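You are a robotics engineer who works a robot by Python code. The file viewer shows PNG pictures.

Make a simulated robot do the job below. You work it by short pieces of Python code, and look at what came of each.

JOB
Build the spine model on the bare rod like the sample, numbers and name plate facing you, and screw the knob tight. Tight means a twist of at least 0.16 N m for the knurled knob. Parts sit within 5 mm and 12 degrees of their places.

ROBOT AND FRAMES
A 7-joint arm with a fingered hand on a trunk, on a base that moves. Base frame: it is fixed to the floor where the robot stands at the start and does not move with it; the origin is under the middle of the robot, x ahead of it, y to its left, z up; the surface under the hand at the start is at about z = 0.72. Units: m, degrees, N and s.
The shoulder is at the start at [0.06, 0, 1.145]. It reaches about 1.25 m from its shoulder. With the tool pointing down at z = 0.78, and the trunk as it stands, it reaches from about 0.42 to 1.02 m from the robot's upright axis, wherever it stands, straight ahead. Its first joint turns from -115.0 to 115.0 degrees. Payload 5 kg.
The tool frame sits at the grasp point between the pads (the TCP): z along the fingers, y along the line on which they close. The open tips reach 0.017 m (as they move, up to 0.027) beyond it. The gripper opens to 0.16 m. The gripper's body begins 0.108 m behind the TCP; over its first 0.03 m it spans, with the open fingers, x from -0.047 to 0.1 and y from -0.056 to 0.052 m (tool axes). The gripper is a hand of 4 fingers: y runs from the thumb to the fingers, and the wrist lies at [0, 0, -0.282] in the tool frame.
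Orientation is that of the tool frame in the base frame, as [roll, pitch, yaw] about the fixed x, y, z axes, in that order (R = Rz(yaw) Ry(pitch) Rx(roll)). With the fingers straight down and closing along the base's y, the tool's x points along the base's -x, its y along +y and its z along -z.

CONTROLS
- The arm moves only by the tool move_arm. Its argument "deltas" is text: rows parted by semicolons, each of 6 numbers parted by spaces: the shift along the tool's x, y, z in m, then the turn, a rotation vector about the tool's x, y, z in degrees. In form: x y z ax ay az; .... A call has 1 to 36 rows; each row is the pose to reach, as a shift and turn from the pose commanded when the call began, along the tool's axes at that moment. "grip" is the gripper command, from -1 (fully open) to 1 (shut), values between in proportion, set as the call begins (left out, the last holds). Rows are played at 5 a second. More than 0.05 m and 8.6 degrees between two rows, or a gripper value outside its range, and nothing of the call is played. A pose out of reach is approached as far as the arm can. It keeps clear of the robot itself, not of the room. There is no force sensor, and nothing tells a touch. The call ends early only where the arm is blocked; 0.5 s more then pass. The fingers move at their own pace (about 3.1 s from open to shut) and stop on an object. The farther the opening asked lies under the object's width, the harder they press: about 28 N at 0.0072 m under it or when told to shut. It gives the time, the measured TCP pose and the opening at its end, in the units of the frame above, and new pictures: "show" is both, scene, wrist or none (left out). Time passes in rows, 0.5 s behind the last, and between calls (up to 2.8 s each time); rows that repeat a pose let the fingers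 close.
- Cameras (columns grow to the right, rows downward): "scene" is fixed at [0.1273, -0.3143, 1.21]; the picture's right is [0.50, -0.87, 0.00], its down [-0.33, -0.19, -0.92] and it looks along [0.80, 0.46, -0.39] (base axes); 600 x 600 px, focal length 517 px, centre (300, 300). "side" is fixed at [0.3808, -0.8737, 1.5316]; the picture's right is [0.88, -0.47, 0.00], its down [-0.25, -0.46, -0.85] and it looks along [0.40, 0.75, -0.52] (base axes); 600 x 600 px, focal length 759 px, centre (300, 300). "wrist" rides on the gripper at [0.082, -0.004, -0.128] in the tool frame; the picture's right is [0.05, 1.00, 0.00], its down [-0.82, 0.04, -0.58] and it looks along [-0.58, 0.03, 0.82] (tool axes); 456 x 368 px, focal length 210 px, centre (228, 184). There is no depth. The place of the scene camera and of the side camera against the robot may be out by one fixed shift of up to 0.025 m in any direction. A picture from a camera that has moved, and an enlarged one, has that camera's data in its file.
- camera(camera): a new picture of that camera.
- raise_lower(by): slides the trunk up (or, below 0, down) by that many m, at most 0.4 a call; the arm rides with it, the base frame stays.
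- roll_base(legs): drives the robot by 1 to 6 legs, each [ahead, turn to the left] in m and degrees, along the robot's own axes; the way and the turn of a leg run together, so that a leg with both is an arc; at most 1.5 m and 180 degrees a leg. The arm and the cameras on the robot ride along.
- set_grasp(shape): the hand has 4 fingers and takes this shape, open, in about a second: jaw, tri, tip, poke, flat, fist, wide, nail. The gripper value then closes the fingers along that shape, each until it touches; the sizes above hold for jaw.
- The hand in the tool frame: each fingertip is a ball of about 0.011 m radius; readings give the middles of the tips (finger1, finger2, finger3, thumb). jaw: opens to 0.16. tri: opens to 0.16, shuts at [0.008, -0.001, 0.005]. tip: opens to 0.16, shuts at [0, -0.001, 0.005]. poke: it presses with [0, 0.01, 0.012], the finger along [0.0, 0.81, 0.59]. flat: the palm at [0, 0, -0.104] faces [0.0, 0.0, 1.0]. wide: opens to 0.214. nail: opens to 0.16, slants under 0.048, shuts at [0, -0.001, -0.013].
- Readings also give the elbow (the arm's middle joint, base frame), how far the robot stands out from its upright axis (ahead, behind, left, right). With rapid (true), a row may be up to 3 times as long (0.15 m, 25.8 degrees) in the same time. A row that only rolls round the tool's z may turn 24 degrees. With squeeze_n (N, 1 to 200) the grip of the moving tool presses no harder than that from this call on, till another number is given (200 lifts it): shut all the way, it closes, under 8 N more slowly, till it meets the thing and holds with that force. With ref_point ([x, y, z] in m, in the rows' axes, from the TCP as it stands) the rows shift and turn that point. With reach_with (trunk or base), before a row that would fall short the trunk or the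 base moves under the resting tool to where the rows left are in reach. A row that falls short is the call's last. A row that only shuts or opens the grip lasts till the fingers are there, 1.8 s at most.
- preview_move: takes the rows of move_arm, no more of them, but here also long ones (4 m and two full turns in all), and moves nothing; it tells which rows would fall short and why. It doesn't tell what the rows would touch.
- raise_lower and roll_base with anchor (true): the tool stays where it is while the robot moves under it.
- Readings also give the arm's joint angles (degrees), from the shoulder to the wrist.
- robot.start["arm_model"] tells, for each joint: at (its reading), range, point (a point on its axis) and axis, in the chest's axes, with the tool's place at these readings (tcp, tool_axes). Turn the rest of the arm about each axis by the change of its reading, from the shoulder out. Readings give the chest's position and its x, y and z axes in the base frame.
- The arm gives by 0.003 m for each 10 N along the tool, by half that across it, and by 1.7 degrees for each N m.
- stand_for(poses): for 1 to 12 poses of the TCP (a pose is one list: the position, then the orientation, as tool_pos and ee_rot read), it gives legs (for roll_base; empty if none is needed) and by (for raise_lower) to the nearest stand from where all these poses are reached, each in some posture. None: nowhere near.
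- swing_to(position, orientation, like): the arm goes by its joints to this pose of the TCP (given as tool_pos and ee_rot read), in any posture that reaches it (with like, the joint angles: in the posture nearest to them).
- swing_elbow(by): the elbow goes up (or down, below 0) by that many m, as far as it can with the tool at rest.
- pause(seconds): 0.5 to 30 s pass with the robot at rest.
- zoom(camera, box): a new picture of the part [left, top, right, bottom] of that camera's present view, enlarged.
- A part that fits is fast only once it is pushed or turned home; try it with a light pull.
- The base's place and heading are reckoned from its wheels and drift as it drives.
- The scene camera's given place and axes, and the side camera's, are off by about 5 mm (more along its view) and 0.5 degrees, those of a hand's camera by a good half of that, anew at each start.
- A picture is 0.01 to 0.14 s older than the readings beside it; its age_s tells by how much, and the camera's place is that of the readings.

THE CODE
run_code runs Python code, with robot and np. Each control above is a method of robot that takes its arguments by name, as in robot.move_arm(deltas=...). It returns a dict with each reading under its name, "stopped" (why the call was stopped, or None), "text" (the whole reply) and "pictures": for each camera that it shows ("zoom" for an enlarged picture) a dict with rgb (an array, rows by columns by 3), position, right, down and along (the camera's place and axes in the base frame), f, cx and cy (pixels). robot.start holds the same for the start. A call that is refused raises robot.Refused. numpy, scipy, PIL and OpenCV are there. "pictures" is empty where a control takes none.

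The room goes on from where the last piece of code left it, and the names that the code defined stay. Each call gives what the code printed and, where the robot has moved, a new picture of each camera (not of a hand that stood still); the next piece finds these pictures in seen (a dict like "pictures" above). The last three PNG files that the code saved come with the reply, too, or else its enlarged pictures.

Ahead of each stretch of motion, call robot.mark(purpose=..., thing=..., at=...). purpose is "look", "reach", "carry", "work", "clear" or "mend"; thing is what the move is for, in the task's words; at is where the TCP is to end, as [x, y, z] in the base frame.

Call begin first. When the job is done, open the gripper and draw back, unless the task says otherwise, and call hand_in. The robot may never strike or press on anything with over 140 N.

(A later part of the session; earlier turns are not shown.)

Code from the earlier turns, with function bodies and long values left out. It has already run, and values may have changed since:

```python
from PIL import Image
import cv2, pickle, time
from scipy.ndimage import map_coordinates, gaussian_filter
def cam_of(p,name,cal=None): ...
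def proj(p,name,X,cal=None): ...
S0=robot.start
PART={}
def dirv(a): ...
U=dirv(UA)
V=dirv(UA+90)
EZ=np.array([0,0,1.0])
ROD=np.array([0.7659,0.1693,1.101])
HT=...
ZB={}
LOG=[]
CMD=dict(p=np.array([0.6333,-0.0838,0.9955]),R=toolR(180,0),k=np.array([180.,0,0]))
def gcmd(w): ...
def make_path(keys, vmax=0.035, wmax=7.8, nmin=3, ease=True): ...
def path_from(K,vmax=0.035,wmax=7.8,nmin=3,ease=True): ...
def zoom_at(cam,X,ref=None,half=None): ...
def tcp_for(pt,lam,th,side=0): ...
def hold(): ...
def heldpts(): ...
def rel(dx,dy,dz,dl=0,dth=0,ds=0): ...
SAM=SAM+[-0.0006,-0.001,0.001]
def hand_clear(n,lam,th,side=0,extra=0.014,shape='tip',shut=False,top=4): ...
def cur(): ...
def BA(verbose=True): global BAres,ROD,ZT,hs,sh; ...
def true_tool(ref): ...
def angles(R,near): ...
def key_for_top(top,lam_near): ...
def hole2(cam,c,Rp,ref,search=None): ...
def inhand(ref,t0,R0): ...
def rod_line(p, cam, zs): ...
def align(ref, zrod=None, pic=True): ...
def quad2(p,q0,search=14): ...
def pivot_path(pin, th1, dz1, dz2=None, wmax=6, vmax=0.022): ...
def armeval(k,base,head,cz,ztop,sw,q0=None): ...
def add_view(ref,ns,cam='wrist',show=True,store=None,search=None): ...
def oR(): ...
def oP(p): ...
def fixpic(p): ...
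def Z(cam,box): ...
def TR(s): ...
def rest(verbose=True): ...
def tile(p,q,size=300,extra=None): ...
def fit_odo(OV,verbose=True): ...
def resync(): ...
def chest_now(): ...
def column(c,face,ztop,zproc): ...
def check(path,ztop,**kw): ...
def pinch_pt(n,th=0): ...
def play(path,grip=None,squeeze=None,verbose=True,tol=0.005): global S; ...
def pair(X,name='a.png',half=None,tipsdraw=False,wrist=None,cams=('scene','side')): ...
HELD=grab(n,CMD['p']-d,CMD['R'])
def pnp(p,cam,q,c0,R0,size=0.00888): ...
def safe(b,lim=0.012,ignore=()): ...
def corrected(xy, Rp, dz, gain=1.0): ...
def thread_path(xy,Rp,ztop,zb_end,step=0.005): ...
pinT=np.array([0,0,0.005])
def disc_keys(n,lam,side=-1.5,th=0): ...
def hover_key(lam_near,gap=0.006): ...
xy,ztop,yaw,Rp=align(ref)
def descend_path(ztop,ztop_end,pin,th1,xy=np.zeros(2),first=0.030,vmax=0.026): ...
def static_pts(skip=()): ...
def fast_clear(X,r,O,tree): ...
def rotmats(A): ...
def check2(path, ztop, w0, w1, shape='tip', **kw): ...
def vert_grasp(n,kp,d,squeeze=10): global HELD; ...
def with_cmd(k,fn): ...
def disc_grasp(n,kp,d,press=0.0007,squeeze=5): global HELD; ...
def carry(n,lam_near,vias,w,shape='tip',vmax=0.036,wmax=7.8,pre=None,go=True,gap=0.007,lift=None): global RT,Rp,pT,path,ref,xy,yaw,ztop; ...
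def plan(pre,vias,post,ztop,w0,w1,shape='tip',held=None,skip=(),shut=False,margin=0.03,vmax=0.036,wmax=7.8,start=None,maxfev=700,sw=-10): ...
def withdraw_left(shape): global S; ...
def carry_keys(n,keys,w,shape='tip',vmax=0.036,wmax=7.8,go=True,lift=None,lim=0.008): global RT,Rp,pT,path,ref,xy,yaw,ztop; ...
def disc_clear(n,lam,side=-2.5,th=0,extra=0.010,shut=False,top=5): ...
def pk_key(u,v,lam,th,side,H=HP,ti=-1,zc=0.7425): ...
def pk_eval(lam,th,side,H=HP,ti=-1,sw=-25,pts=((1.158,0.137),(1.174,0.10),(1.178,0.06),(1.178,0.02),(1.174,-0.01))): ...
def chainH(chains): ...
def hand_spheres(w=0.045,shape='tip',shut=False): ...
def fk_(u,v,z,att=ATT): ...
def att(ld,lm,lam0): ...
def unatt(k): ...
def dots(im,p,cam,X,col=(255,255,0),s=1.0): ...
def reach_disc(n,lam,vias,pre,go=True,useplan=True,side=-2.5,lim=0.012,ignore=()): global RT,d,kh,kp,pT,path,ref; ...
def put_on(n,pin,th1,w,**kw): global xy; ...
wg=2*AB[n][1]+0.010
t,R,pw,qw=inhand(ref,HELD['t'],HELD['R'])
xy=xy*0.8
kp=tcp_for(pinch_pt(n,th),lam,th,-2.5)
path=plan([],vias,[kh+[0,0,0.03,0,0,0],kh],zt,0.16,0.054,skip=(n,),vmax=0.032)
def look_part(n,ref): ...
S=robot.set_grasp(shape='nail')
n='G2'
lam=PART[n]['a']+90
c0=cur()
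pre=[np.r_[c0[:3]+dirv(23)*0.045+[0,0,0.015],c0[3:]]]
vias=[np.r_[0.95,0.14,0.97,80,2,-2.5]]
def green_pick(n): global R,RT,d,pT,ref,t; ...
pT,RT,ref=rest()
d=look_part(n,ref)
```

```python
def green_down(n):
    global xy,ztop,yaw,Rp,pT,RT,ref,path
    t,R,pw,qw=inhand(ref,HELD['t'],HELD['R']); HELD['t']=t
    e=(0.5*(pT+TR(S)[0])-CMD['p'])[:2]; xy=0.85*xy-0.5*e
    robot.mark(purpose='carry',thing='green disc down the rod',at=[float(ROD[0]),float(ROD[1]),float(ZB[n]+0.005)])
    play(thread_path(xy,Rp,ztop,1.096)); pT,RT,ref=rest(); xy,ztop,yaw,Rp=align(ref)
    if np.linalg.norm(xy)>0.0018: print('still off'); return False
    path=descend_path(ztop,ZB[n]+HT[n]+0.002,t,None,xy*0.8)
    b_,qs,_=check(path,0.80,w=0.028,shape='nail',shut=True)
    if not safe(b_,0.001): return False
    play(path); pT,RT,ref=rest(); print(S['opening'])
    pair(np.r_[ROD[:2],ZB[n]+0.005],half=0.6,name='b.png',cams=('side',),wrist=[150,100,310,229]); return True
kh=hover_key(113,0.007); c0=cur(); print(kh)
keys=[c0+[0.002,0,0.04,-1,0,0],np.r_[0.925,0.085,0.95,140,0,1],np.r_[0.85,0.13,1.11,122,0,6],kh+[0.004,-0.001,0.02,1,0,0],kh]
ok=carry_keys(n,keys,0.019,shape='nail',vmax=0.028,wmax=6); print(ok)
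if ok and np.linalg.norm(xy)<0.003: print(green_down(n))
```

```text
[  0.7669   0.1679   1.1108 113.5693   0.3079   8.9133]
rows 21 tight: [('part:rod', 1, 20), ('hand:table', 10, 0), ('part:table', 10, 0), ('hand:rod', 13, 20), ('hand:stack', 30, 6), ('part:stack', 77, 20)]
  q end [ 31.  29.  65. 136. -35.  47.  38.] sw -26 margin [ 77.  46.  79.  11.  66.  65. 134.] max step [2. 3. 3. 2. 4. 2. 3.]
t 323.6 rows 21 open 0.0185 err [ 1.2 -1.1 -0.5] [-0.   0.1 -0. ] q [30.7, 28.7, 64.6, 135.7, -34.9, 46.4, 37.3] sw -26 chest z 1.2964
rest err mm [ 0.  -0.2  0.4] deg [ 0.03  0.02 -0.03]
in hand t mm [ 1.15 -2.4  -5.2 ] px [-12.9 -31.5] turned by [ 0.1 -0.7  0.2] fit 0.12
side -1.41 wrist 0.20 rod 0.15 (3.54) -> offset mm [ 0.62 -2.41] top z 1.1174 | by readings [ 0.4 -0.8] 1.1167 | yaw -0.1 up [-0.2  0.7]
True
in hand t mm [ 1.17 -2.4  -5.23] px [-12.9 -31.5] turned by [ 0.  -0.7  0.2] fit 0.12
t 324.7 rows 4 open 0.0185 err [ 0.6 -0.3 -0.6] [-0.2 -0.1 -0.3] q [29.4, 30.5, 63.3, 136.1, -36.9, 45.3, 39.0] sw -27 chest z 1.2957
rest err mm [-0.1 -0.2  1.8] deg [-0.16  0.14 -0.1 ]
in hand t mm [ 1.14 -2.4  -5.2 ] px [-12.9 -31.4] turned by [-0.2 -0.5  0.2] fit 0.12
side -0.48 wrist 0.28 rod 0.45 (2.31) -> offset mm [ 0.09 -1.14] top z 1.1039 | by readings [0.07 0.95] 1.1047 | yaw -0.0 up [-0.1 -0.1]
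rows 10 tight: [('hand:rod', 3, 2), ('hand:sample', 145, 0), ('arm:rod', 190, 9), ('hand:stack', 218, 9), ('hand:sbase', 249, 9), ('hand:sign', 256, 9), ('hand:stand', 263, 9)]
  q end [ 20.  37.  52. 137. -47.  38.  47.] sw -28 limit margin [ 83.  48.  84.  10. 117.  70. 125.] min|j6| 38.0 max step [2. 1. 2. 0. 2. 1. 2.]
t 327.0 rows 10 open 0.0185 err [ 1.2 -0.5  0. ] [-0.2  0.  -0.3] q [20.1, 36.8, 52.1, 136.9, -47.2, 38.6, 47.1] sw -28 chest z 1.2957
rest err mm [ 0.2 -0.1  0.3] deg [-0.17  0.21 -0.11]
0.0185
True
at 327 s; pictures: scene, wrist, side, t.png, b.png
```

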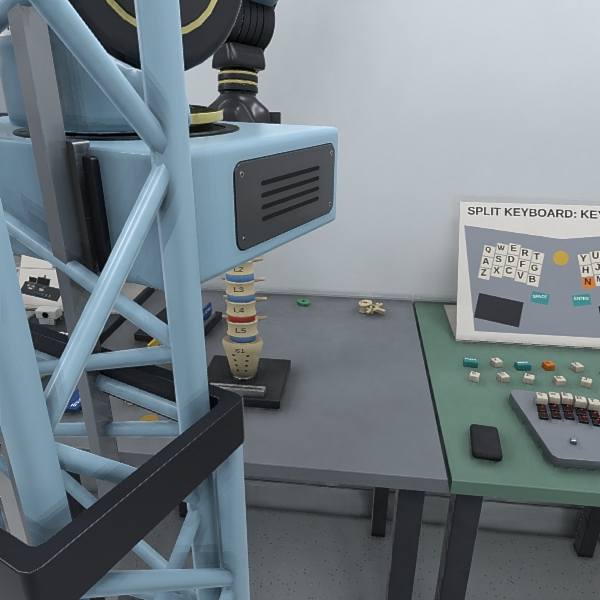

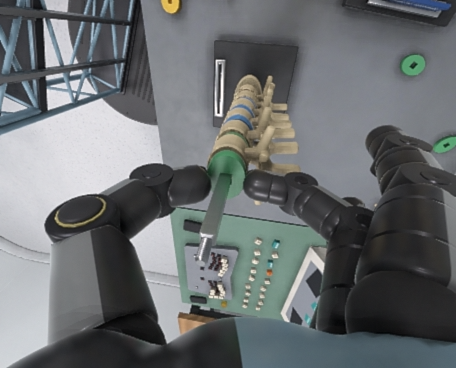

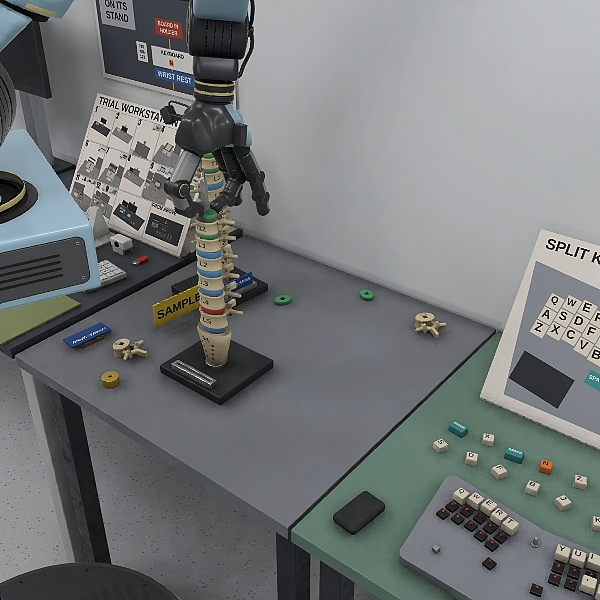

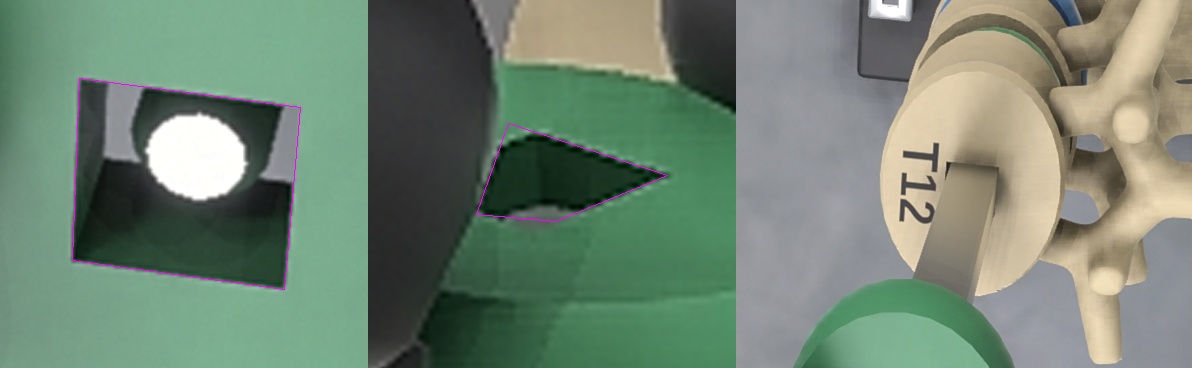

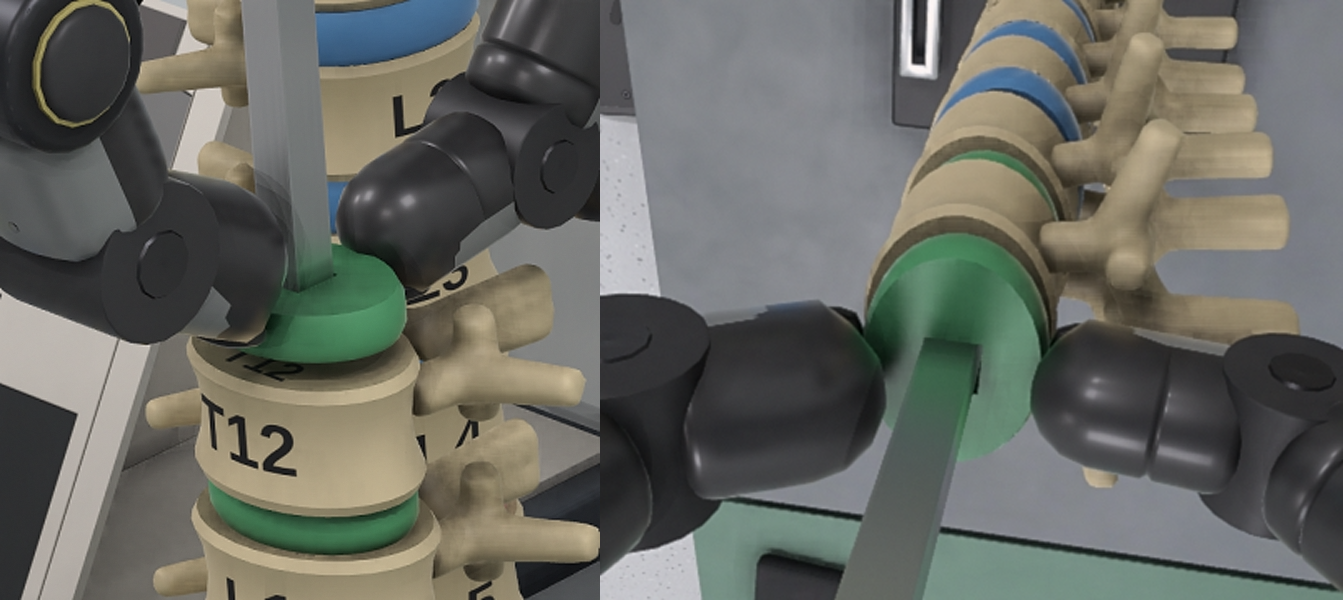

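```python
k1=np.r_[CMD['p']+[0,0,0.055]-0.035*V,CMD['k']+[2,0,-2]]
robot.mark(purpose='clear',thing='green disc',at=[float(v) for v in k1[:3]])
play(hold(),grip=gcmd(0.038))
play(make_path([rel(0,0,15),k1],vmax=0.03)); S=robot.set_grasp(shape='tip'); LOG.append(S)
n='T11'; zt=ZB[n]
for dl in (0,-8):
  lam=PART[n]['a']+180+dl
  for th,side in ((5,-2),(10,-2),(15,-2),(20,-3),(10,0),(15,0)): print(dl,th,side,hand_clear(n,lam,th,side,extra=0.012,top=3),hand_clear(n,lam,th,side,shut=True,extra=0,top=2))
```

```text
t 328.7 rows 1 open 0.0384 err [ 1.1 -0.4  0.2] [-0.2 -0.1 -0.3] q [20.0, 36.8, 52.0, 136.9, -47.2, 38.5, 47.1] sw -28 chest z 1.2957
t 330.3 rows 5 open 0.0384 err [ 0.5 -1.1  0. ] [-0.1 -0.  -0.1] q [32.3, 30.4, 60.9, 137.7, -40.9, 41.5, 35.5] sw -27 chest z 1.2959
0 5 -2 [('wall', 12), ('table', 22), ('rboard', 82)] [('table', 12), ('wall', 14)]
0 10 -2 [('wall', 14), ('table', 22), ('rboard', 73)] [('table', 9), ('wall', 17)]
0 15 -2 [('wall', 17), ('table', 19), ('rboard', 64)] [('table', 6), ('wall', 19)]
0 20 -3 [('table', 18), ('wall', 18), ('rboard', 56)] [('table', 5), ('wall', 21)]
0 10 0 [('wall', 16), ('table', 18), ('rboard', 75)] [('table', 5), ('wall', 19)]
0 15 0 [('table', 15), ('wall', 19), ('rboard', 66)] [('table', 3), ('wall', 21)]
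-8 5 -2 [('wall', 16), ('table', 22), ('G4', 85)] [('table', 12), ('wall', 16)]
-8 10 -2 [('wall', 21), ('table', 22), ('rboard', 80)] [('table', 9), ('wall', 23)]
-8 15 -2 [('table', 19), ('wall', 23), ('rboard', 72)] [('table', 6), ('wall', 26)]
-8 20 -3 [('table', 18), ('wall', 24), ('rboard', 64)] [('table', 5), ('wall', 27)]
-8 10 0 [('table', 18), ('wall', 22), ('rboard', 83)] [('table', 5), ('wall', 24)]
-8 15 0 [('table', 15), ('wall', 24), ('rboard', 76)] [('table', 3), ('wall', 27)]
at 331 s; pictures: scene, wrist, side
```

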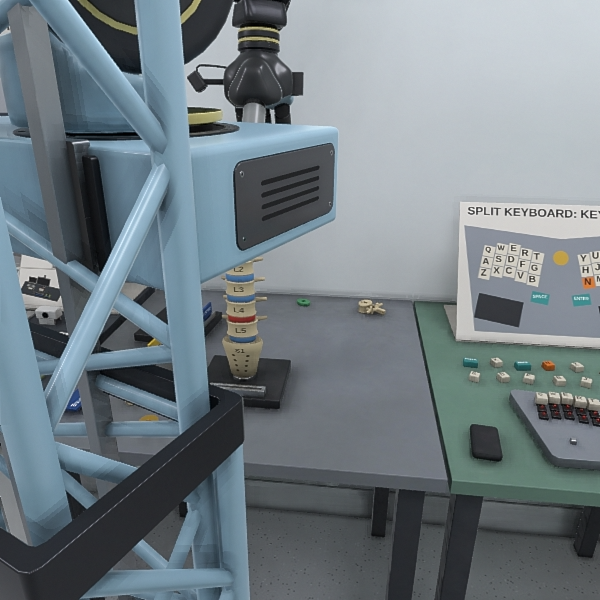

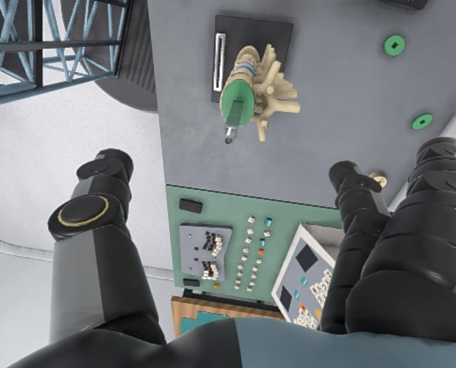

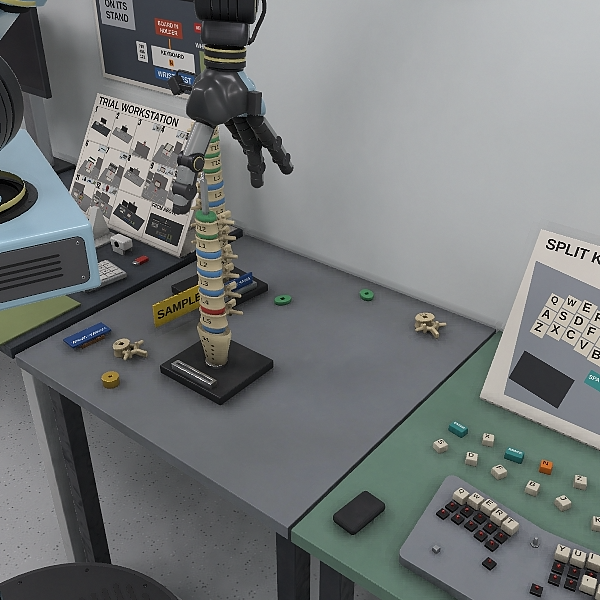

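```python
lam=PART[n]['a']+180; th=12; kp=tcp_for(pinch_pt(n,th),lam,th,-1.5); kh=kp+[0,0,0.032,0,0,0]; c0=cur()
vias=[np.r_[0.86,0.075,1.085,145,3,4],np.r_[1.05,0.075,0.96,205,8,1]]
path=plan([],vias,[kh+np.r_[-0.006*U+0.03*EZ,-3,0,0],kh],zt,0.16,0.052,skip=(n,))
b_,qs,P=check2(path,zt,0.16,0.052,skip=(n,)); print(path[::2].round(3))
if safe(b_,0.013):
    robot.mark(purpose='reach',thing='vertebra T11',at=[float(v) for v in kp[:3]])
    play(path,grip=gcmd(0.052),squeeze=10); pT,RT,ref=rest(); d=look_part(n,ref)
    if np.linalg.norm(d)<0.005:
        ok,ref=vert_grasp(n,kp,d); print(ok,S['opening'])
```

```text
vias [[0.849, 0.128, 1.043, 146.771, 2.541], [1.002, 0.118, 0.948, 198.674, 7.063]] cost 35.2
rows 22 tight: [('hand:wall', 16, 21), ('hand:rod', 30, 6), ('hand:table', 35, 21), ('hand:stack', 47, 0), ('hand:rboard', 70, 21), ('arm:wall', 95, 21)]
  q end [  29.   90.   59.   77.  -71.   51. -131.] sw -64 margin [80. 48. 86.  9. 84. 64. 41.] max step [ 1.  4.  1.  6.  4.  3. 13.]
[[  0.786   0.137   1.079 118.718  -0.098   6.499]
 [  0.815   0.133   1.063 132.245   1.195   5.192]
 [  0.85    0.128   1.042 147.299   2.589   3.962]
 [  0.892   0.125   1.018 162.374   3.937   2.961]
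 [  0.937   0.122   0.99  177.46    5.251   2.087]
 [  0.984   0.119   0.96  192.552   6.543   1.302]
 [  1.029   0.117   0.93  207.644   7.867   0.557]
 [  1.074   0.115   0.903 222.726   9.307  -0.187]
 [  1.119   0.113   0.873 237.813  10.709  -0.88 ]
 [  1.161   0.111   0.83  252.929  11.83   -1.42 ]
 [  1.178   0.112   0.783 260.655  12.     -1.5  ]]
t 336.1 rows 22 open 0.0517 err [ 0.8 -1.4 -0.9] [ 0.2  0.4 -0.1] q [28.8, 90.0, 58.6, 76.8, -71.2, 51.2, -131.8] sw -64 chest z 1.2991
rest err mm [-0.7 -0.8 -0.3] deg [ 0.17  0.17 -0.02]
look T11 shift mm [-1.  -0.1  0. ] yaw diff -0.4 pnp z -0.4 fit 0.04
t 337.6 rows 5 open 0.0517 err [-0.4 -2.  -1.8] [ 0.   0.2 -0.1] q [28.1, 92.4, 57.8, 74.8, -72.3, 50.0, -132.4] sw -64 chest z 1.2986
t 339.1 rows 1 open 0.0363 err [-0.4 -2.  -2. ] [ 0.   0.2 -0.1] q [28.1, 92.4, 57.7, 74.8, -72.3, 49.9, -132.4] sw -64 chest z 1.2985
rest err mm [-1.  -1.2  0.9] deg [ 0.06  0.   -0.06]
[[0.0299, 0.1144, -0.0054], [0.0002, 0.0277, 0.0058], [-0.0305, 0.1138, -0.0068], [-0.0003, -0.0302, 0.004]]
expected [-0.9 -0.4  0.9]
in hand t mm [-1.96  0.93  0.53] px [ 13.2 -35.7] turned by [-0.1 -0.7 -0.3] fit 0.14
True 0.0363
at 339 s; pictures: scene, wrist, side, 715_zoom.png, 719_zoom.png
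```

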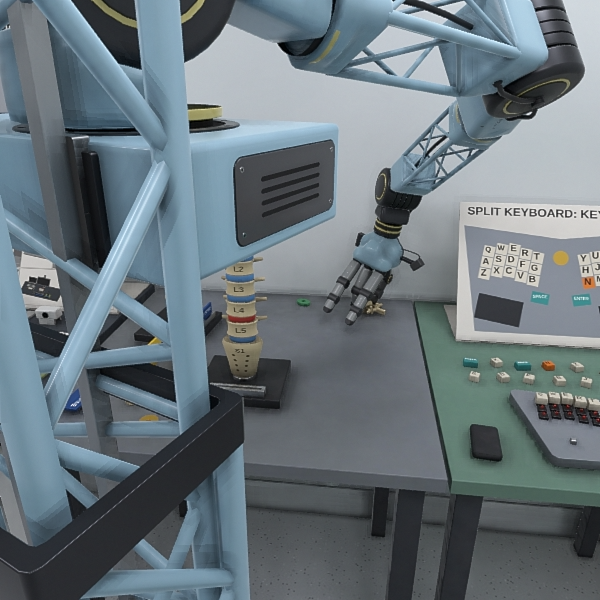

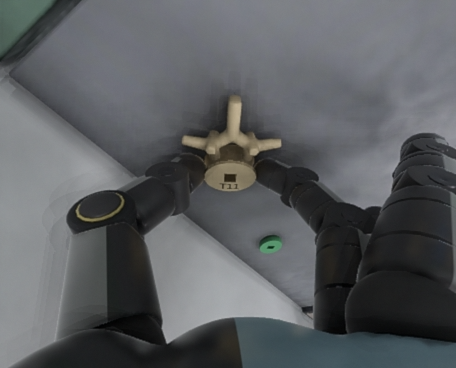

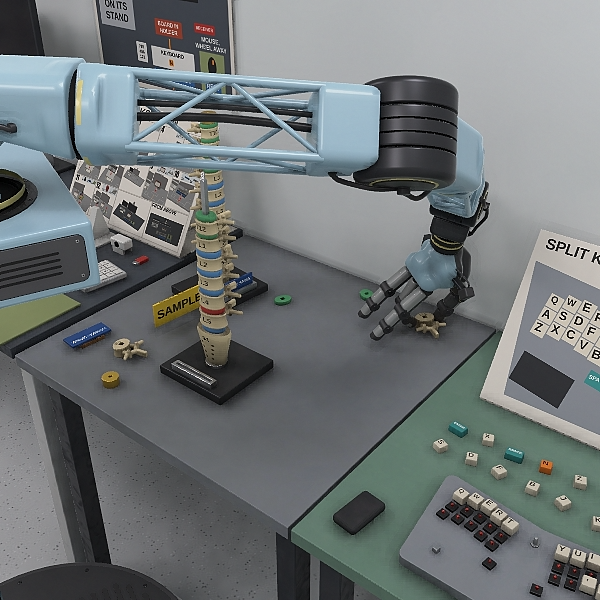

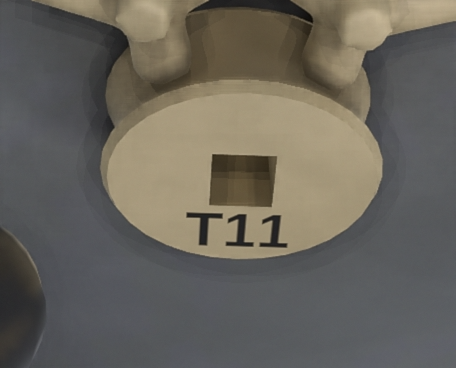

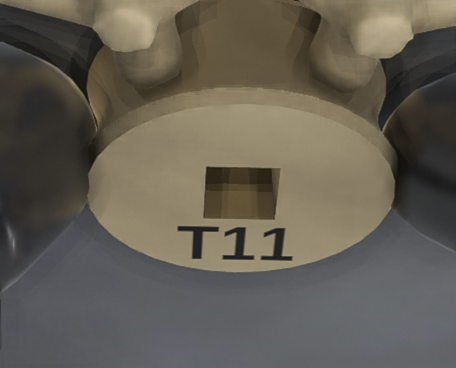

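```python
kh=hover_key(23,0.007); c0=cur(); print(kh)
keys=[c0+np.r_[-0.01*U+0.04*EZ,-6,0,0],np.r_[1.045,0.11,0.92,185,12,-1.5],np.r_[0.93,0.135,1.07,110,12,-1.5],np.r_[0.83,0.158,1.14,55,12,-1.5],kh+[0.004,0.0,0.018,4,0,0],kh]
robot.mark(purpose='carry',thing='vertebra T11 to the rod',at=[float(v) for v in kh[:3]])
print(carry_keys(n,keys,0.037,lim=0.014,wmax=8.2))
```

```text
[ 0.7663  0.1701  1.1297 22.8312 11.2778 -1.4678]
rows 32 tight: [('part:rod', 1, 31), ('part:table', 7, 0), ('hand:table', 10, 0), ('hand:rod', 20, 31), ('hand:wall', 22, 0), ('part:wall', 63, 0)]
  q end [ 20.  21.  53. 134. -23.  47. 117.] sw -17 margin [80. 38. 89. 13. 76. 61. 40.] max step [ 1.  4.  2.  6.  4.  3. 13.]
t 346.0 rows 32 open 0.0356 err [ 1.3 -1.5  0.6] [-0.1  0.3 -0.1] q [20.2, 20.9, 52.2, 133.4, -21.8, 47.6, 115.6] sw -17 chest z 1.2961
rest err mm [ 0.4 -1.   1.1] deg [0.18 0.32 0.12]
in hand t mm [-2.63  1.16  1.29] px [ 14.7 -34.6] turned by [ 0.1 -0.8  0.4] fit 0.05
side -0.86 wrist 1.79 rod -1.62 (1.30) -> offset mm [-0.65 -4.23] top z 1.1316 | by readings [-0.   -2.03] 1.1301 | yaw -0.3 up [1.  0.1]
True
at 346 s; pictures: scene, wrist, side, t.png
```

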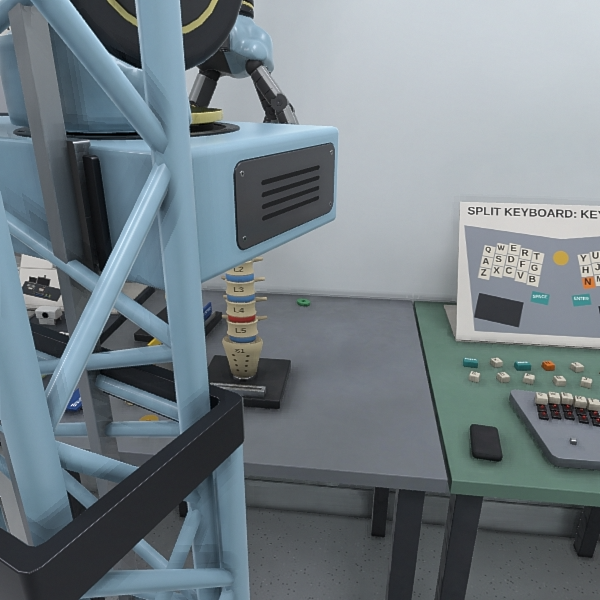

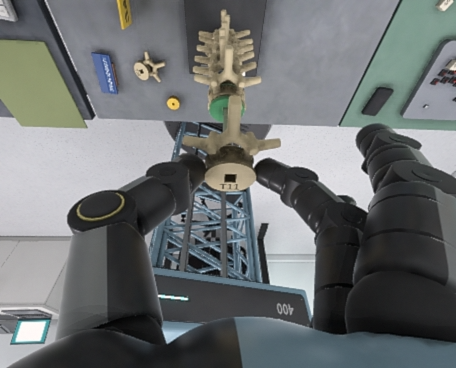

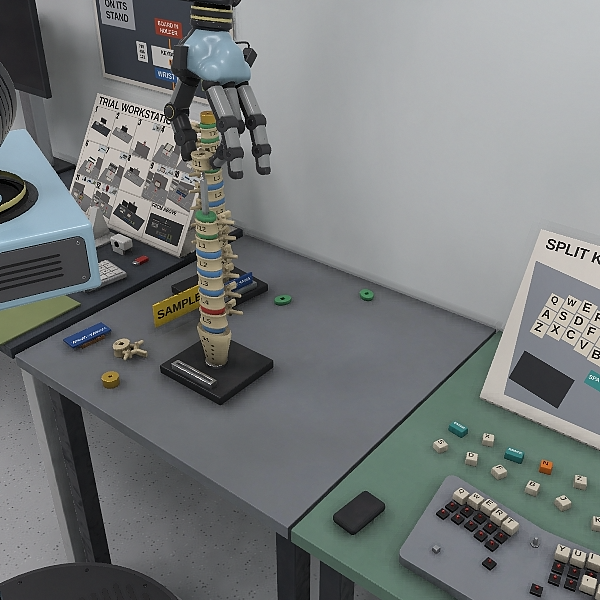

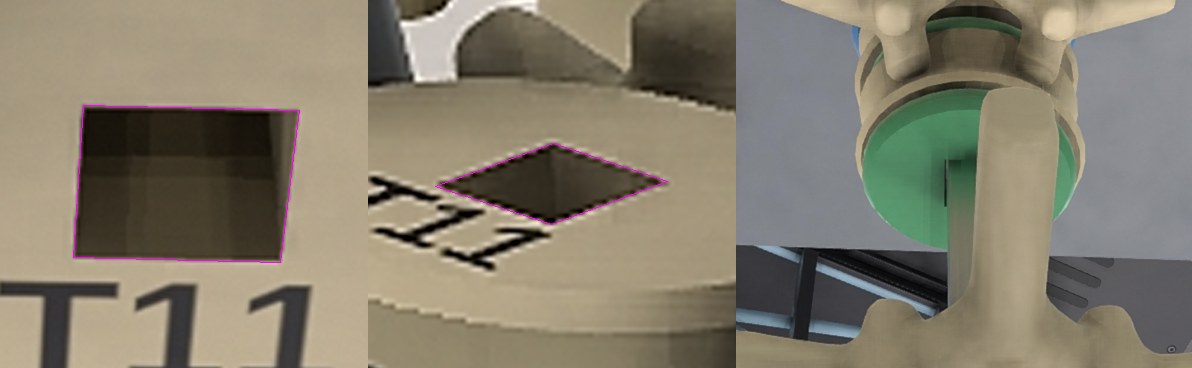

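```python
def rod_prof(p,cam,zs):
    C,_=cam_of(p,cam); d=ROD-C; n_=np.array([-d[1],d[0],0]); n_/=np.linalg.norm(n_); hw=0.004*(abs(n_@U)+abs(n_@V)); ts=np.linspace(-0.009,0.009,361)
    g=gaussian_filter(p['rgb'].astype(float),(0.8,0.8,0)); acc=[]
    for z in zs:
        uv=proj(p,cam,np.r_[ROD[:2],z]+ts[:,None]*n_)-0.5
        v=np.stack([map_coordinates(g[...,k],[uv[:,1],uv[:,0]],order=1,mode='nearest') for k in range(3)],1); acc.append(np.linalg.norm(np.gradient(v,axis=0),axis=1))
    return ts,gaussian_filter(np.median(acc,0),2),hw,n_
pr=zoom_at('wrist',np.r_[ROD[:2],1.05],ref)
ts,gr,hw,n_=rod_prof(pr,'wrist',np.linspace(1.043,1.062,14))
pk=[i for i in range(1,360) if gr[i]>gr[i-1] and gr[i]>=gr[i+1] and gr[i]>0.6]; print('hw',hw,[(round(ts[i]*1e3,2),round(gr[i],1)) for i in pk])
im=pr['rgb'].copy()
for s_ in (-1,1): dots(im,pr,'wrist',np.array([np.r_[ROD[:2],z]+s_*hw*n_ for z in np.linspace(1.032,1.07,12)]))
Image.fromarray(cv2.resize(im,None,fx=1.6,fy=1.6)).save('a.png')
```

```text
hw 0.00428205559640379 [(np.float64(-7.1), np.float64(0.6)), (np.float64(-5.95), np.float64(1.2)), (np.float64(-3.0), np.float64(3.3)), (np.float64(1.25), np.float64(2.6)), (np.float64(1.95), np.float64(1.0)), (np.float64(2.6), np.float64(0.7)), (np.float64(3.85), np.float64(0.9)), (np.float64(4.4), np.float64(1.0))]
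at 346 s; pictures: a.png
```

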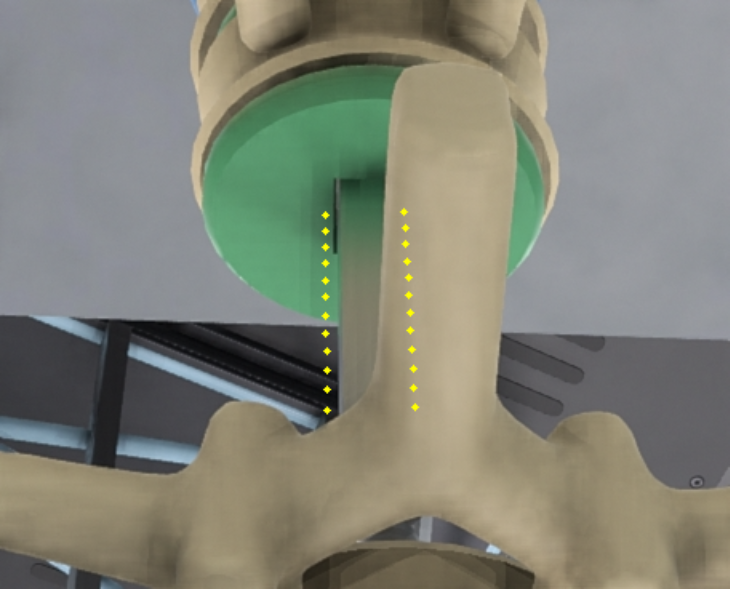

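```python
_rod_line=rod_line
def rod_line(p,cam,zs):
    zs=np.linspace(max(zs[0],ZB[HELD['n']]+0.011),max(zs[-1],ZB[HELD['n']]+0.02),14)
    if HELD['n'][0] not in 'LT': return _rod_line(p,cam,zs)
    ts,gr,hw,n_=rod_prof(p,cam,zs); m=(ts>-hw-0.003)&(ts<-hw+0.003); i=np.argmax(gr*m); return ts[i]+hw,n_,gr[i]
xy,ztop,yaw,Rp=align(ref)
if np.linalg.norm(xy)<0.002:
    robot.mark(purpose='carry',thing='vertebra T11 down the rod',at=[float(ROD[0]),float(ROD[1]),float(ZB[n]+0.02)])
    print(put_on(n,pinT,None,0.037,extra=0.001))
    pT,RT,ref=rest(); print(S['opening'],S['fingertips'])
    pair(np.r_[ROD[:2],ZB[n]+0.005],half=0.6,name='b.png',cams=('side',),wrist=[150,100,310,229])
```

```text
in hand t mm [-2.61  1.16  1.25] px [ 14.7 -34.6] turned by [ 0.2 -0.8  0.4] fit 0.06
side -0.85 wrist 1.79 rod 1.58 (2.52) -> offset mm [1.02 0.31] top z 1.1298 | by readings [ 0.03 -2.02] 1.1301 | yaw -0.3 up [1.1 0. ]
lag [ 0.9 -1.2]
rows 12 tight: [('hand:rod', 12, 4), ('hand:sample', 170, 11), ('arm:rod', 216, 11), ('hand:stack', 229, 11), ('hand:stand', 288, 11), ('hand:sign', 292, 11), ('hand:wall', 304, 0)]
  q end [ 12.  29.  43. 136. -34.  38. 126.] sw -19 limit margin [ 92.  39.  95.  11. 130.  67.  46.] min|j6| 38.0 max step [2. 2. 2. 1. 2. 2. 2.]
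t 348.8 rows 12 open 0.0356 err [-0.6  0.6 -0.1] [ 0.1  0.3 -0.3] q [12.1, 29.0, 43.6, 135.9, -33.3, 38.4, 125.9] sw -20 chest z 1.2954
True
rest err mm [1.2 1.7 1.7] deg [ 0.24  0.32 -0.27]
0.0356 [[0.0305, 0.0961, 0.0032], [0.0003, 0.0268, 0.0051], [-0.03, 0.0948, 0.0036], [-0.0003, -0.0302, 0.004]]
at 349 s; pictures: scene, wrist, side, t.png, b.png
```

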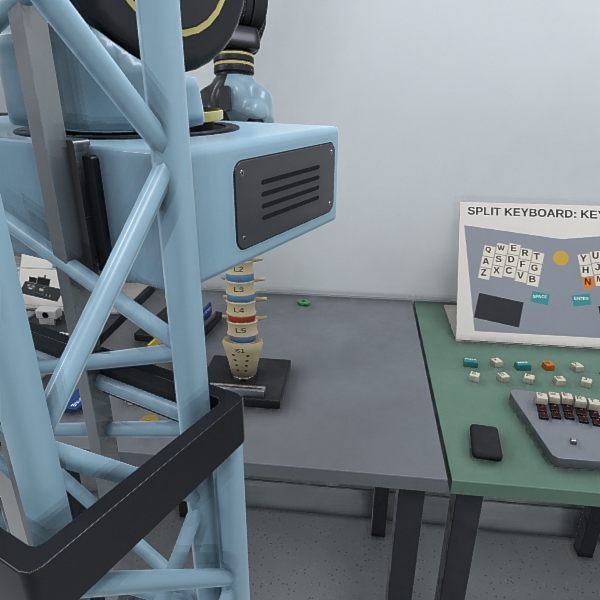

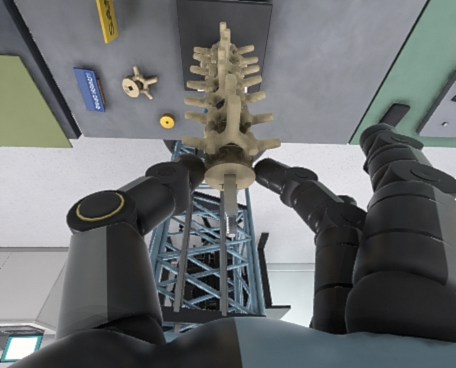

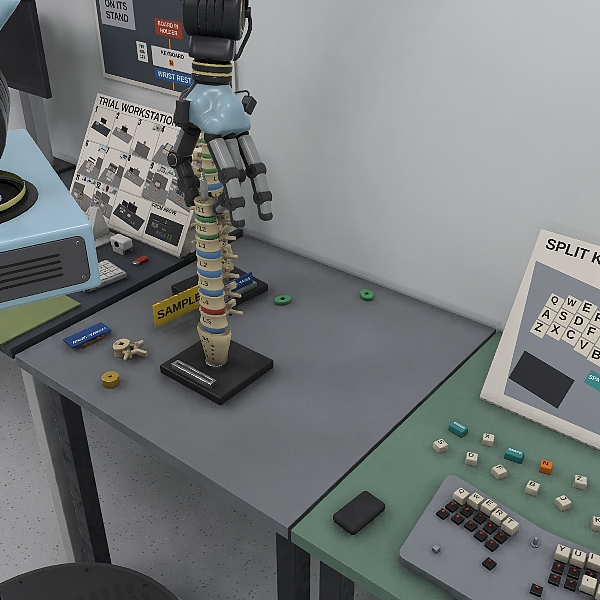

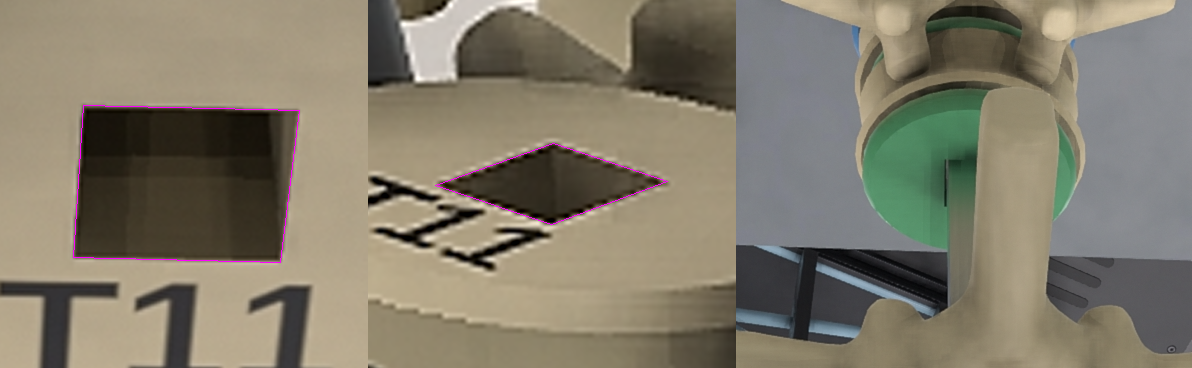

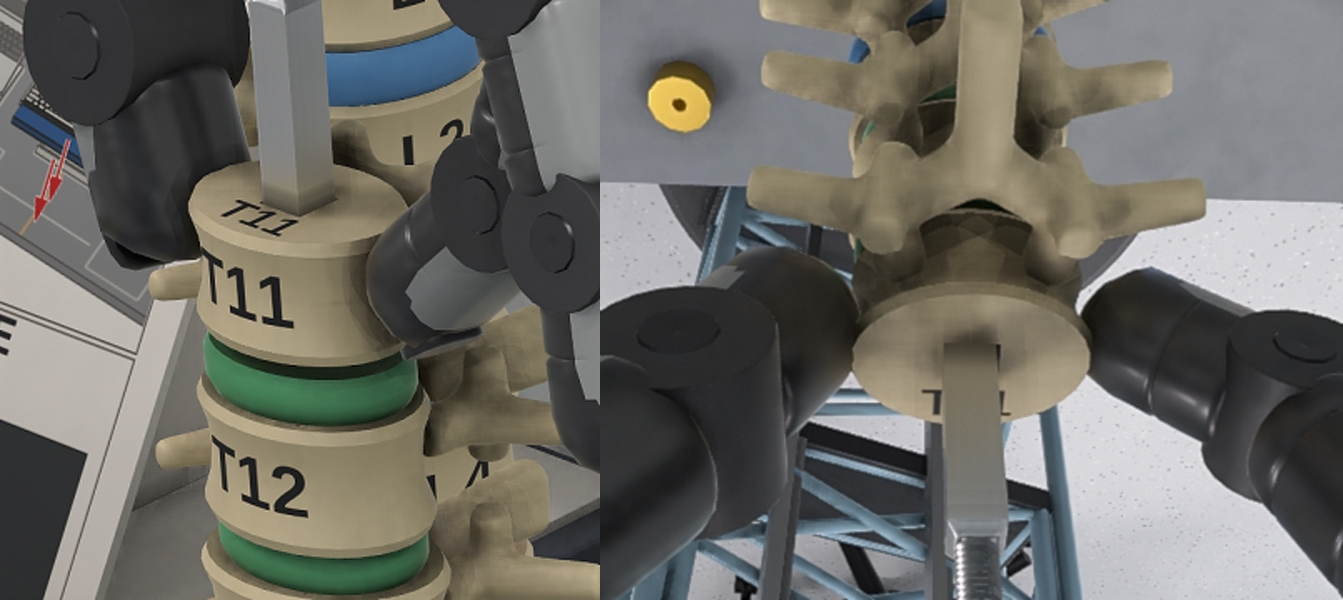

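```python
zs=zoom_at('side',PART['G3']['c']+[-0.01,0.03,0],S0['pictures']['side'],0.8); im=zs['rgb'].copy()
f_,s_=dirv(286.4),dirv(16.4); cor=np.r_[SAM[:2],0.74]+0.07*f_+0.075*s_; print(cor)
dots(im,zs,'side',np.array([cor-t*f_ for t in np.linspace(0,0.14,15)]+[cor-t*s_ for t in np.linspace(0,0.08,9)]+[cor-EZ*t for t in (0.01,0.02)]))
Image.fromarray(im).save('a.png')
zt=ZB['G3']
for dl in (0,-8,-12,-16,-20):
    for lam in (PART['G3']['a']-90+dl,PART['G3']['a']+90+dl): print(round(lam),disc_clear('G3',lam,top=4,extra=0.009),disc_clear('G3',lam,shut=True,top=3))
```

```text
[0.9687 0.3738 0.74  ]
1 [('sbase', -8), ('table', -1), ('sample', 36), ('wall', 77)] [('sbase', -9), ('table', -8), ('sample', 36)]
181 [('sbase', -13), ('table', -1), ('sample', 28), ('sign', 86)] [('sbase', -18), ('table', -8), ('sample', 28)]
-7 [('sbase', -1), ('table', -1), ('sample', 38), ('wall', 81)] [('table', -8), ('sbase', -2), ('sample', 38)]
173 [('table', -1), ('sbase', 0), ('sample', 39), ('sign', 80)] [('sbase', -9), ('table', -8), ('sample', 41)]
-11 [('table', -1), ('sbase', 2), ('sample', 39), ('stand', 80)] [('table', -8), ('sbase', 1), ('sample', 39)]
169 [('table', -1), ('sbase', 4), ('sample', 41), ('wall', 78)] [('table', -8), ('sbase', -5), ('sample', 41)]
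-15 [('table', -1), ('sbase', 6), ('sample', 39), ('stand', 74)] [('table', -8), ('sbase', 4), ('sample', 39)]
165 [('table', -1), ('sbase', 7), ('sample', 35), ('wall', 72)] [('table', -8), ('sbase', 1), ('sample', 35)]
-19 [('table', -1), ('sbase', 9), ('sample', 40), ('stand', 69)] [('table', -8), ('sbase', 8), ('sample', 40)]
161 [('table', -1), ('sbase', 10), ('sample', 29), ('wall', 67)] [('table', -8), ('sbase', 7), ('sample', 29)]
at 349 s; pictures: a.png
```

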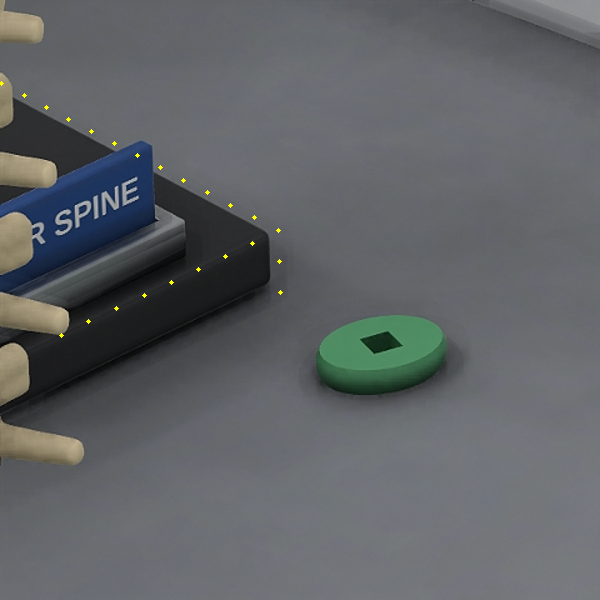

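```python
robot.mark(purpose='clear',thing='vertebra T11',at=[float(v) for v in CMD['p']+dirv(23)*0.06+[0,0,0.02]])
S=robot.set_grasp(shape='nail'); LOG.append(S)
n='G3'; zt=ZB[n]
c0=cur(); pre=[np.r_[c0[:3]+dirv(23)*0.045+[0,0,0.015],c0[3:]]]
PL={}
for lam,via in ((PART[n]['a']-90-14,np.r_[0.96,0.255,0.95,5,6,-2.5]),(PART[n]['a']+90-16,np.r_[0.98,0.24,0.97,100,4,-2.5])):
    reach_disc(n,lam,[via],pre,go=False,lim=0.008); PL[round(lam)]=(path,kp,kh)
```

```text
vias [[0.907, 0.222, 0.981, 11.242, 6.935]] cost 23.7
rows 16 tight: [('hand:sbase', 15, 15), ('hand:table', 25, 15), ('hand:sample', 39, 13), ('hand:stack', 41, 1), ('hand:rod', 50, 0), ('arm:sample', 54, 14)]
  q end [-19.  68.  15.  96. -41.  24. 167.] sw -15 margin [ 93.  47. 103.  11. 123.  71.   5.] max step [3. 3. 3. 4. 2. 3. 5.]
vias [[0.934, 0.244, 0.9, 103.416, 4.495]] cost 36.4
rows 24 tight: [('hand:sbase', 21, 23), ('hand:table', 25, 23), ('hand:sample', 31, 16), ('hand:stack', 35, 9), ('hand:rod', 50, 0), ('hand:wall', 71, 19)]
  q end [  2.  77.  41.  99. -81.  38.  12.] sw -44 margin [100.  47. 103.  11.  83.  70.  46.] max step [2. 3. 1. 4. 4. 3. 9.]
at 350 s; pictures: scene, wrist, side
```

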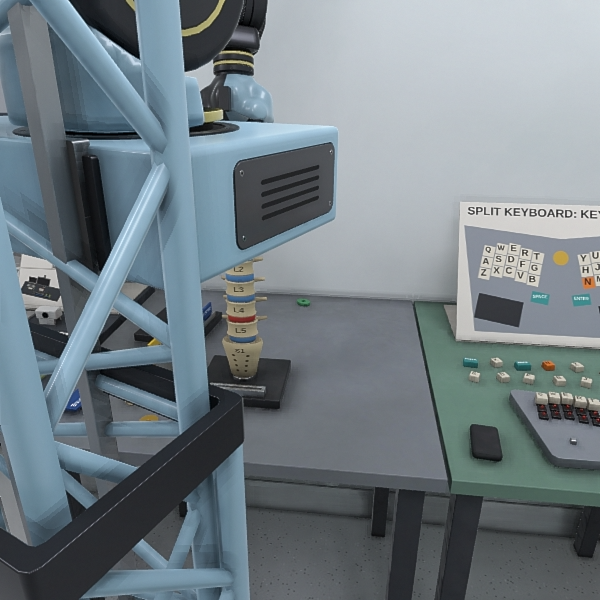

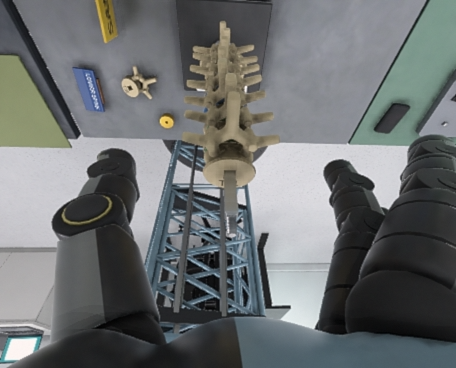

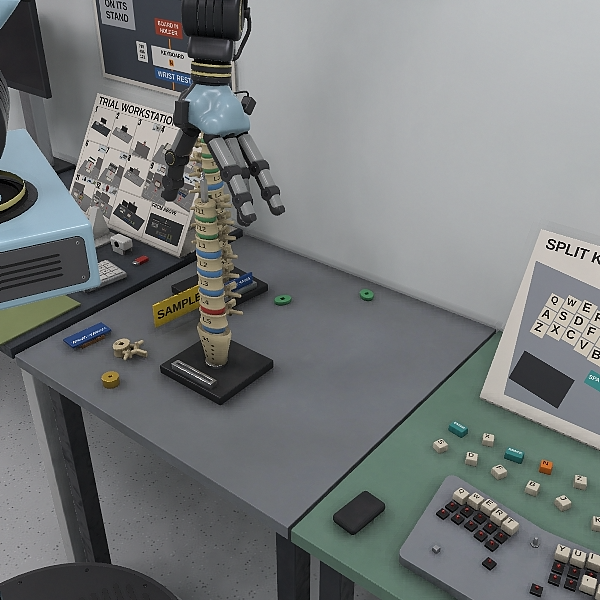

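```python
lam=PART[n]['a']-90-15; kp,kh=disc_keys(n,lam,-2.5); kh=kh+[0,0,0.010,0,0,0]
path=make_path(pre+[np.r_[0.915,0.225,0.98,10,7,-2.5],kh+[0,-0.004,0.03,0,0,0],kh],vmax=0.034)
b_,qs,P=check2(path,zt,0.16,0.038,shape='nail',skip=(n,))
b2,q2,_=check(path_from(np.array([kh,kp]),0.012),zt,w=0.038,shape='nail',skip=(n,),q=qs[-1],start=kh)
if safe(b_,0.012):
    robot.mark(purpose='reach',thing='green disc',at=[float(v) for v in kp[:3]])
    play(path,grip=gcmd(0.038),squeeze=5); pT,RT,ref=rest(); d=look_part(n,ref); print(d)
    pair(PART[n]['c']+[0,0.02,0.02],half=0.8,name='b.png',cams=('side',),wrist=[30,80,290,290])
```

```text
rows 16 tight: [('hand:sbase', 20, 15), ('hand:table', 31, 15), ('hand:sample', 39, 15), ('hand:stack', 41, 0), ('hand:rod', 50, 0), ('arm:sample', 54, 15)]
  q end [-19.  67.  15.  96. -40.  24. 168.] sw -15 margin [ 93.  47. 103.  11. 124.  71.   4.] max step [3. 3. 3. 4. 1. 3. 5.]
rows 5 tight: [('hand:table', -3, 4), ('hand:sbase', 5, 3), ('hand:sample', 39, 0), ('arm:sample', 54, 0), ('hand:stand', 75, 3), ('hand:wall', 86, 0), ('hand:stack', 98, 0)]
  q end [-20.  71.  14.  94. -41.  23. 168.] sw -14 limit margin [ 92.  84. 132.  51. 123.  91.   4.] min|j6| 23.0 max step [0. 1. 0. 1. 0. 0. 0.]
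t 353.3 rows 16 open 0.0383 err [-0.4  0.5 -0.9] [-0.1  0.  -0.1] q [-26.5, 66.2, 5.3, 96.0, -19.2, 20.7, 151.5] sw -5 chest z 1.2939
rest err mm [ 0.  -0.1 -0.7] deg [-0.08  0.15  0.02]
look G3 shift mm [ 0.9 -1.3  0. ] yaw diff 0.2 pnp z -1.5 fit 0.04
[ 0.0008 -0.0012  0.    ]
at 353 s; pictures: scene, wrist, side, b.png
```

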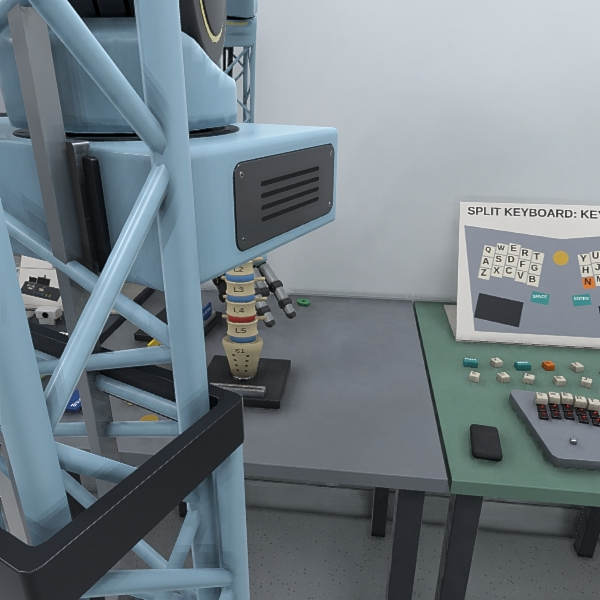

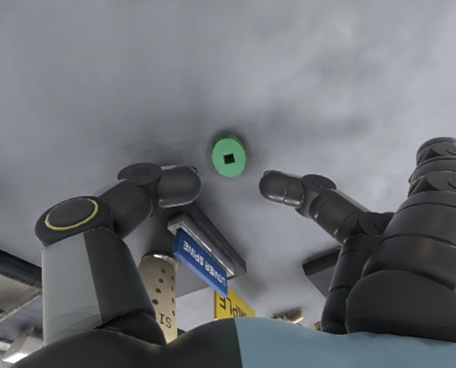

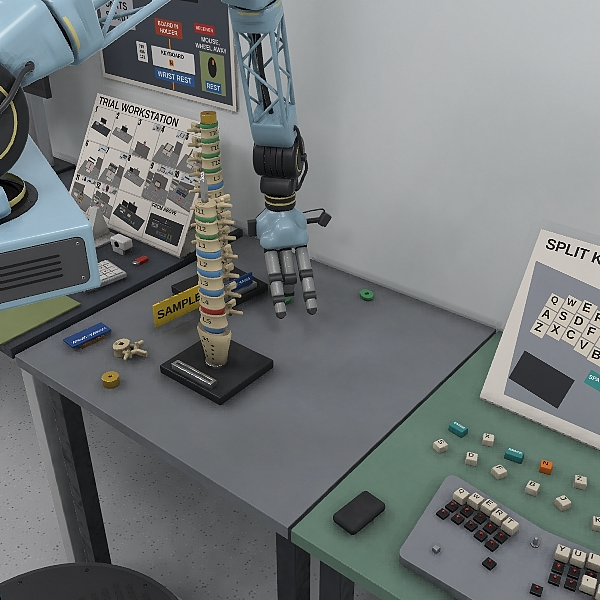

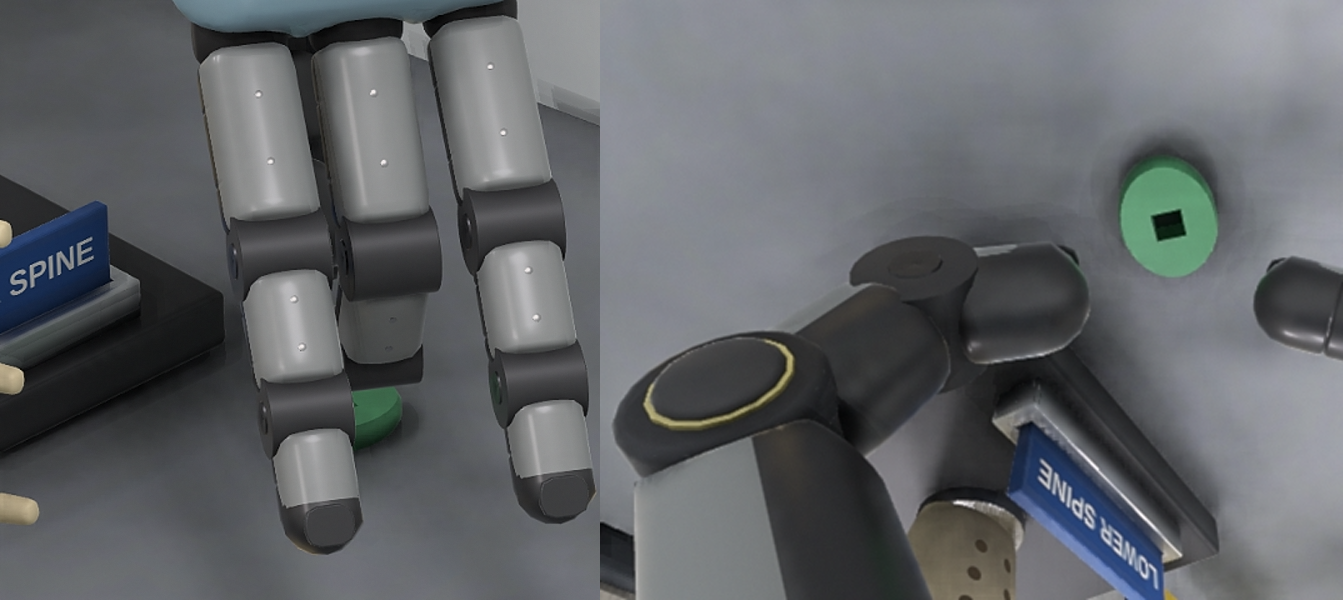

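```python
d=d+0.0005*dirv(lam)
green_pick(n)
```

```text
t 354.6 rows 5 open 0.0384 err [ 1.5 -0.5  2.1] [ 0.2 -0.   0.1] q [-26.8, 69.6, 4.5, 93.8, -18.7, 19.1, 150.9] sw -5 chest z 1.294
t 356.1 rows 1 open 0.0239 err [1.6 0.  1.9] [ 0.2 -0.   0.1] q [-26.8, 69.7, 4.6, 93.8, -18.7, 19.0, 150.9] sw -5 chest z 1.2939
rest err mm [0.3 0.3 2.6] deg [ 0.28 -0.19  0.04]
[[0.0303, 0.1152, -0.0072], [-0.0005, 0.0196, -0.0121], [-0.0298, 0.1153, -0.0068], [-0.0001, -0.0273, -0.0156]]
expected [  0.   0. -10.]
in hand t mm [-2.38 -1.26 -8.79] px [-4.4 11.5] turned by [-1.5  0.2  0.4] fit 0.04
0.0239
t 357.2 rows 3 open 0.0199 err [ 0.4 -0.1 -0. ] [-0.  -0.1 -0. ] q [-27.0, 68.4, 4.5, 94.7, -18.4, 19.6, 150.7] sw -5 chest z 1.2939
rest err mm [-0.3  1.3  0.3] deg [ 0.02 -0.06  0.02]
0.0199 [[0.0303, 0.1001, 0.0021], [0.0005, 0.0177, -0.0117], [-0.0299, 0.1005, 0.0012], [0.0009, -0.0252, -0.0139]]
in hand t mm [-2.76 -1.62 -3.09] px [ -8. -14.] turned by [ 0.6 -0.3  4.7] fit 0.09
at 357 s; pictures: scene, wrist, side, b.png
```

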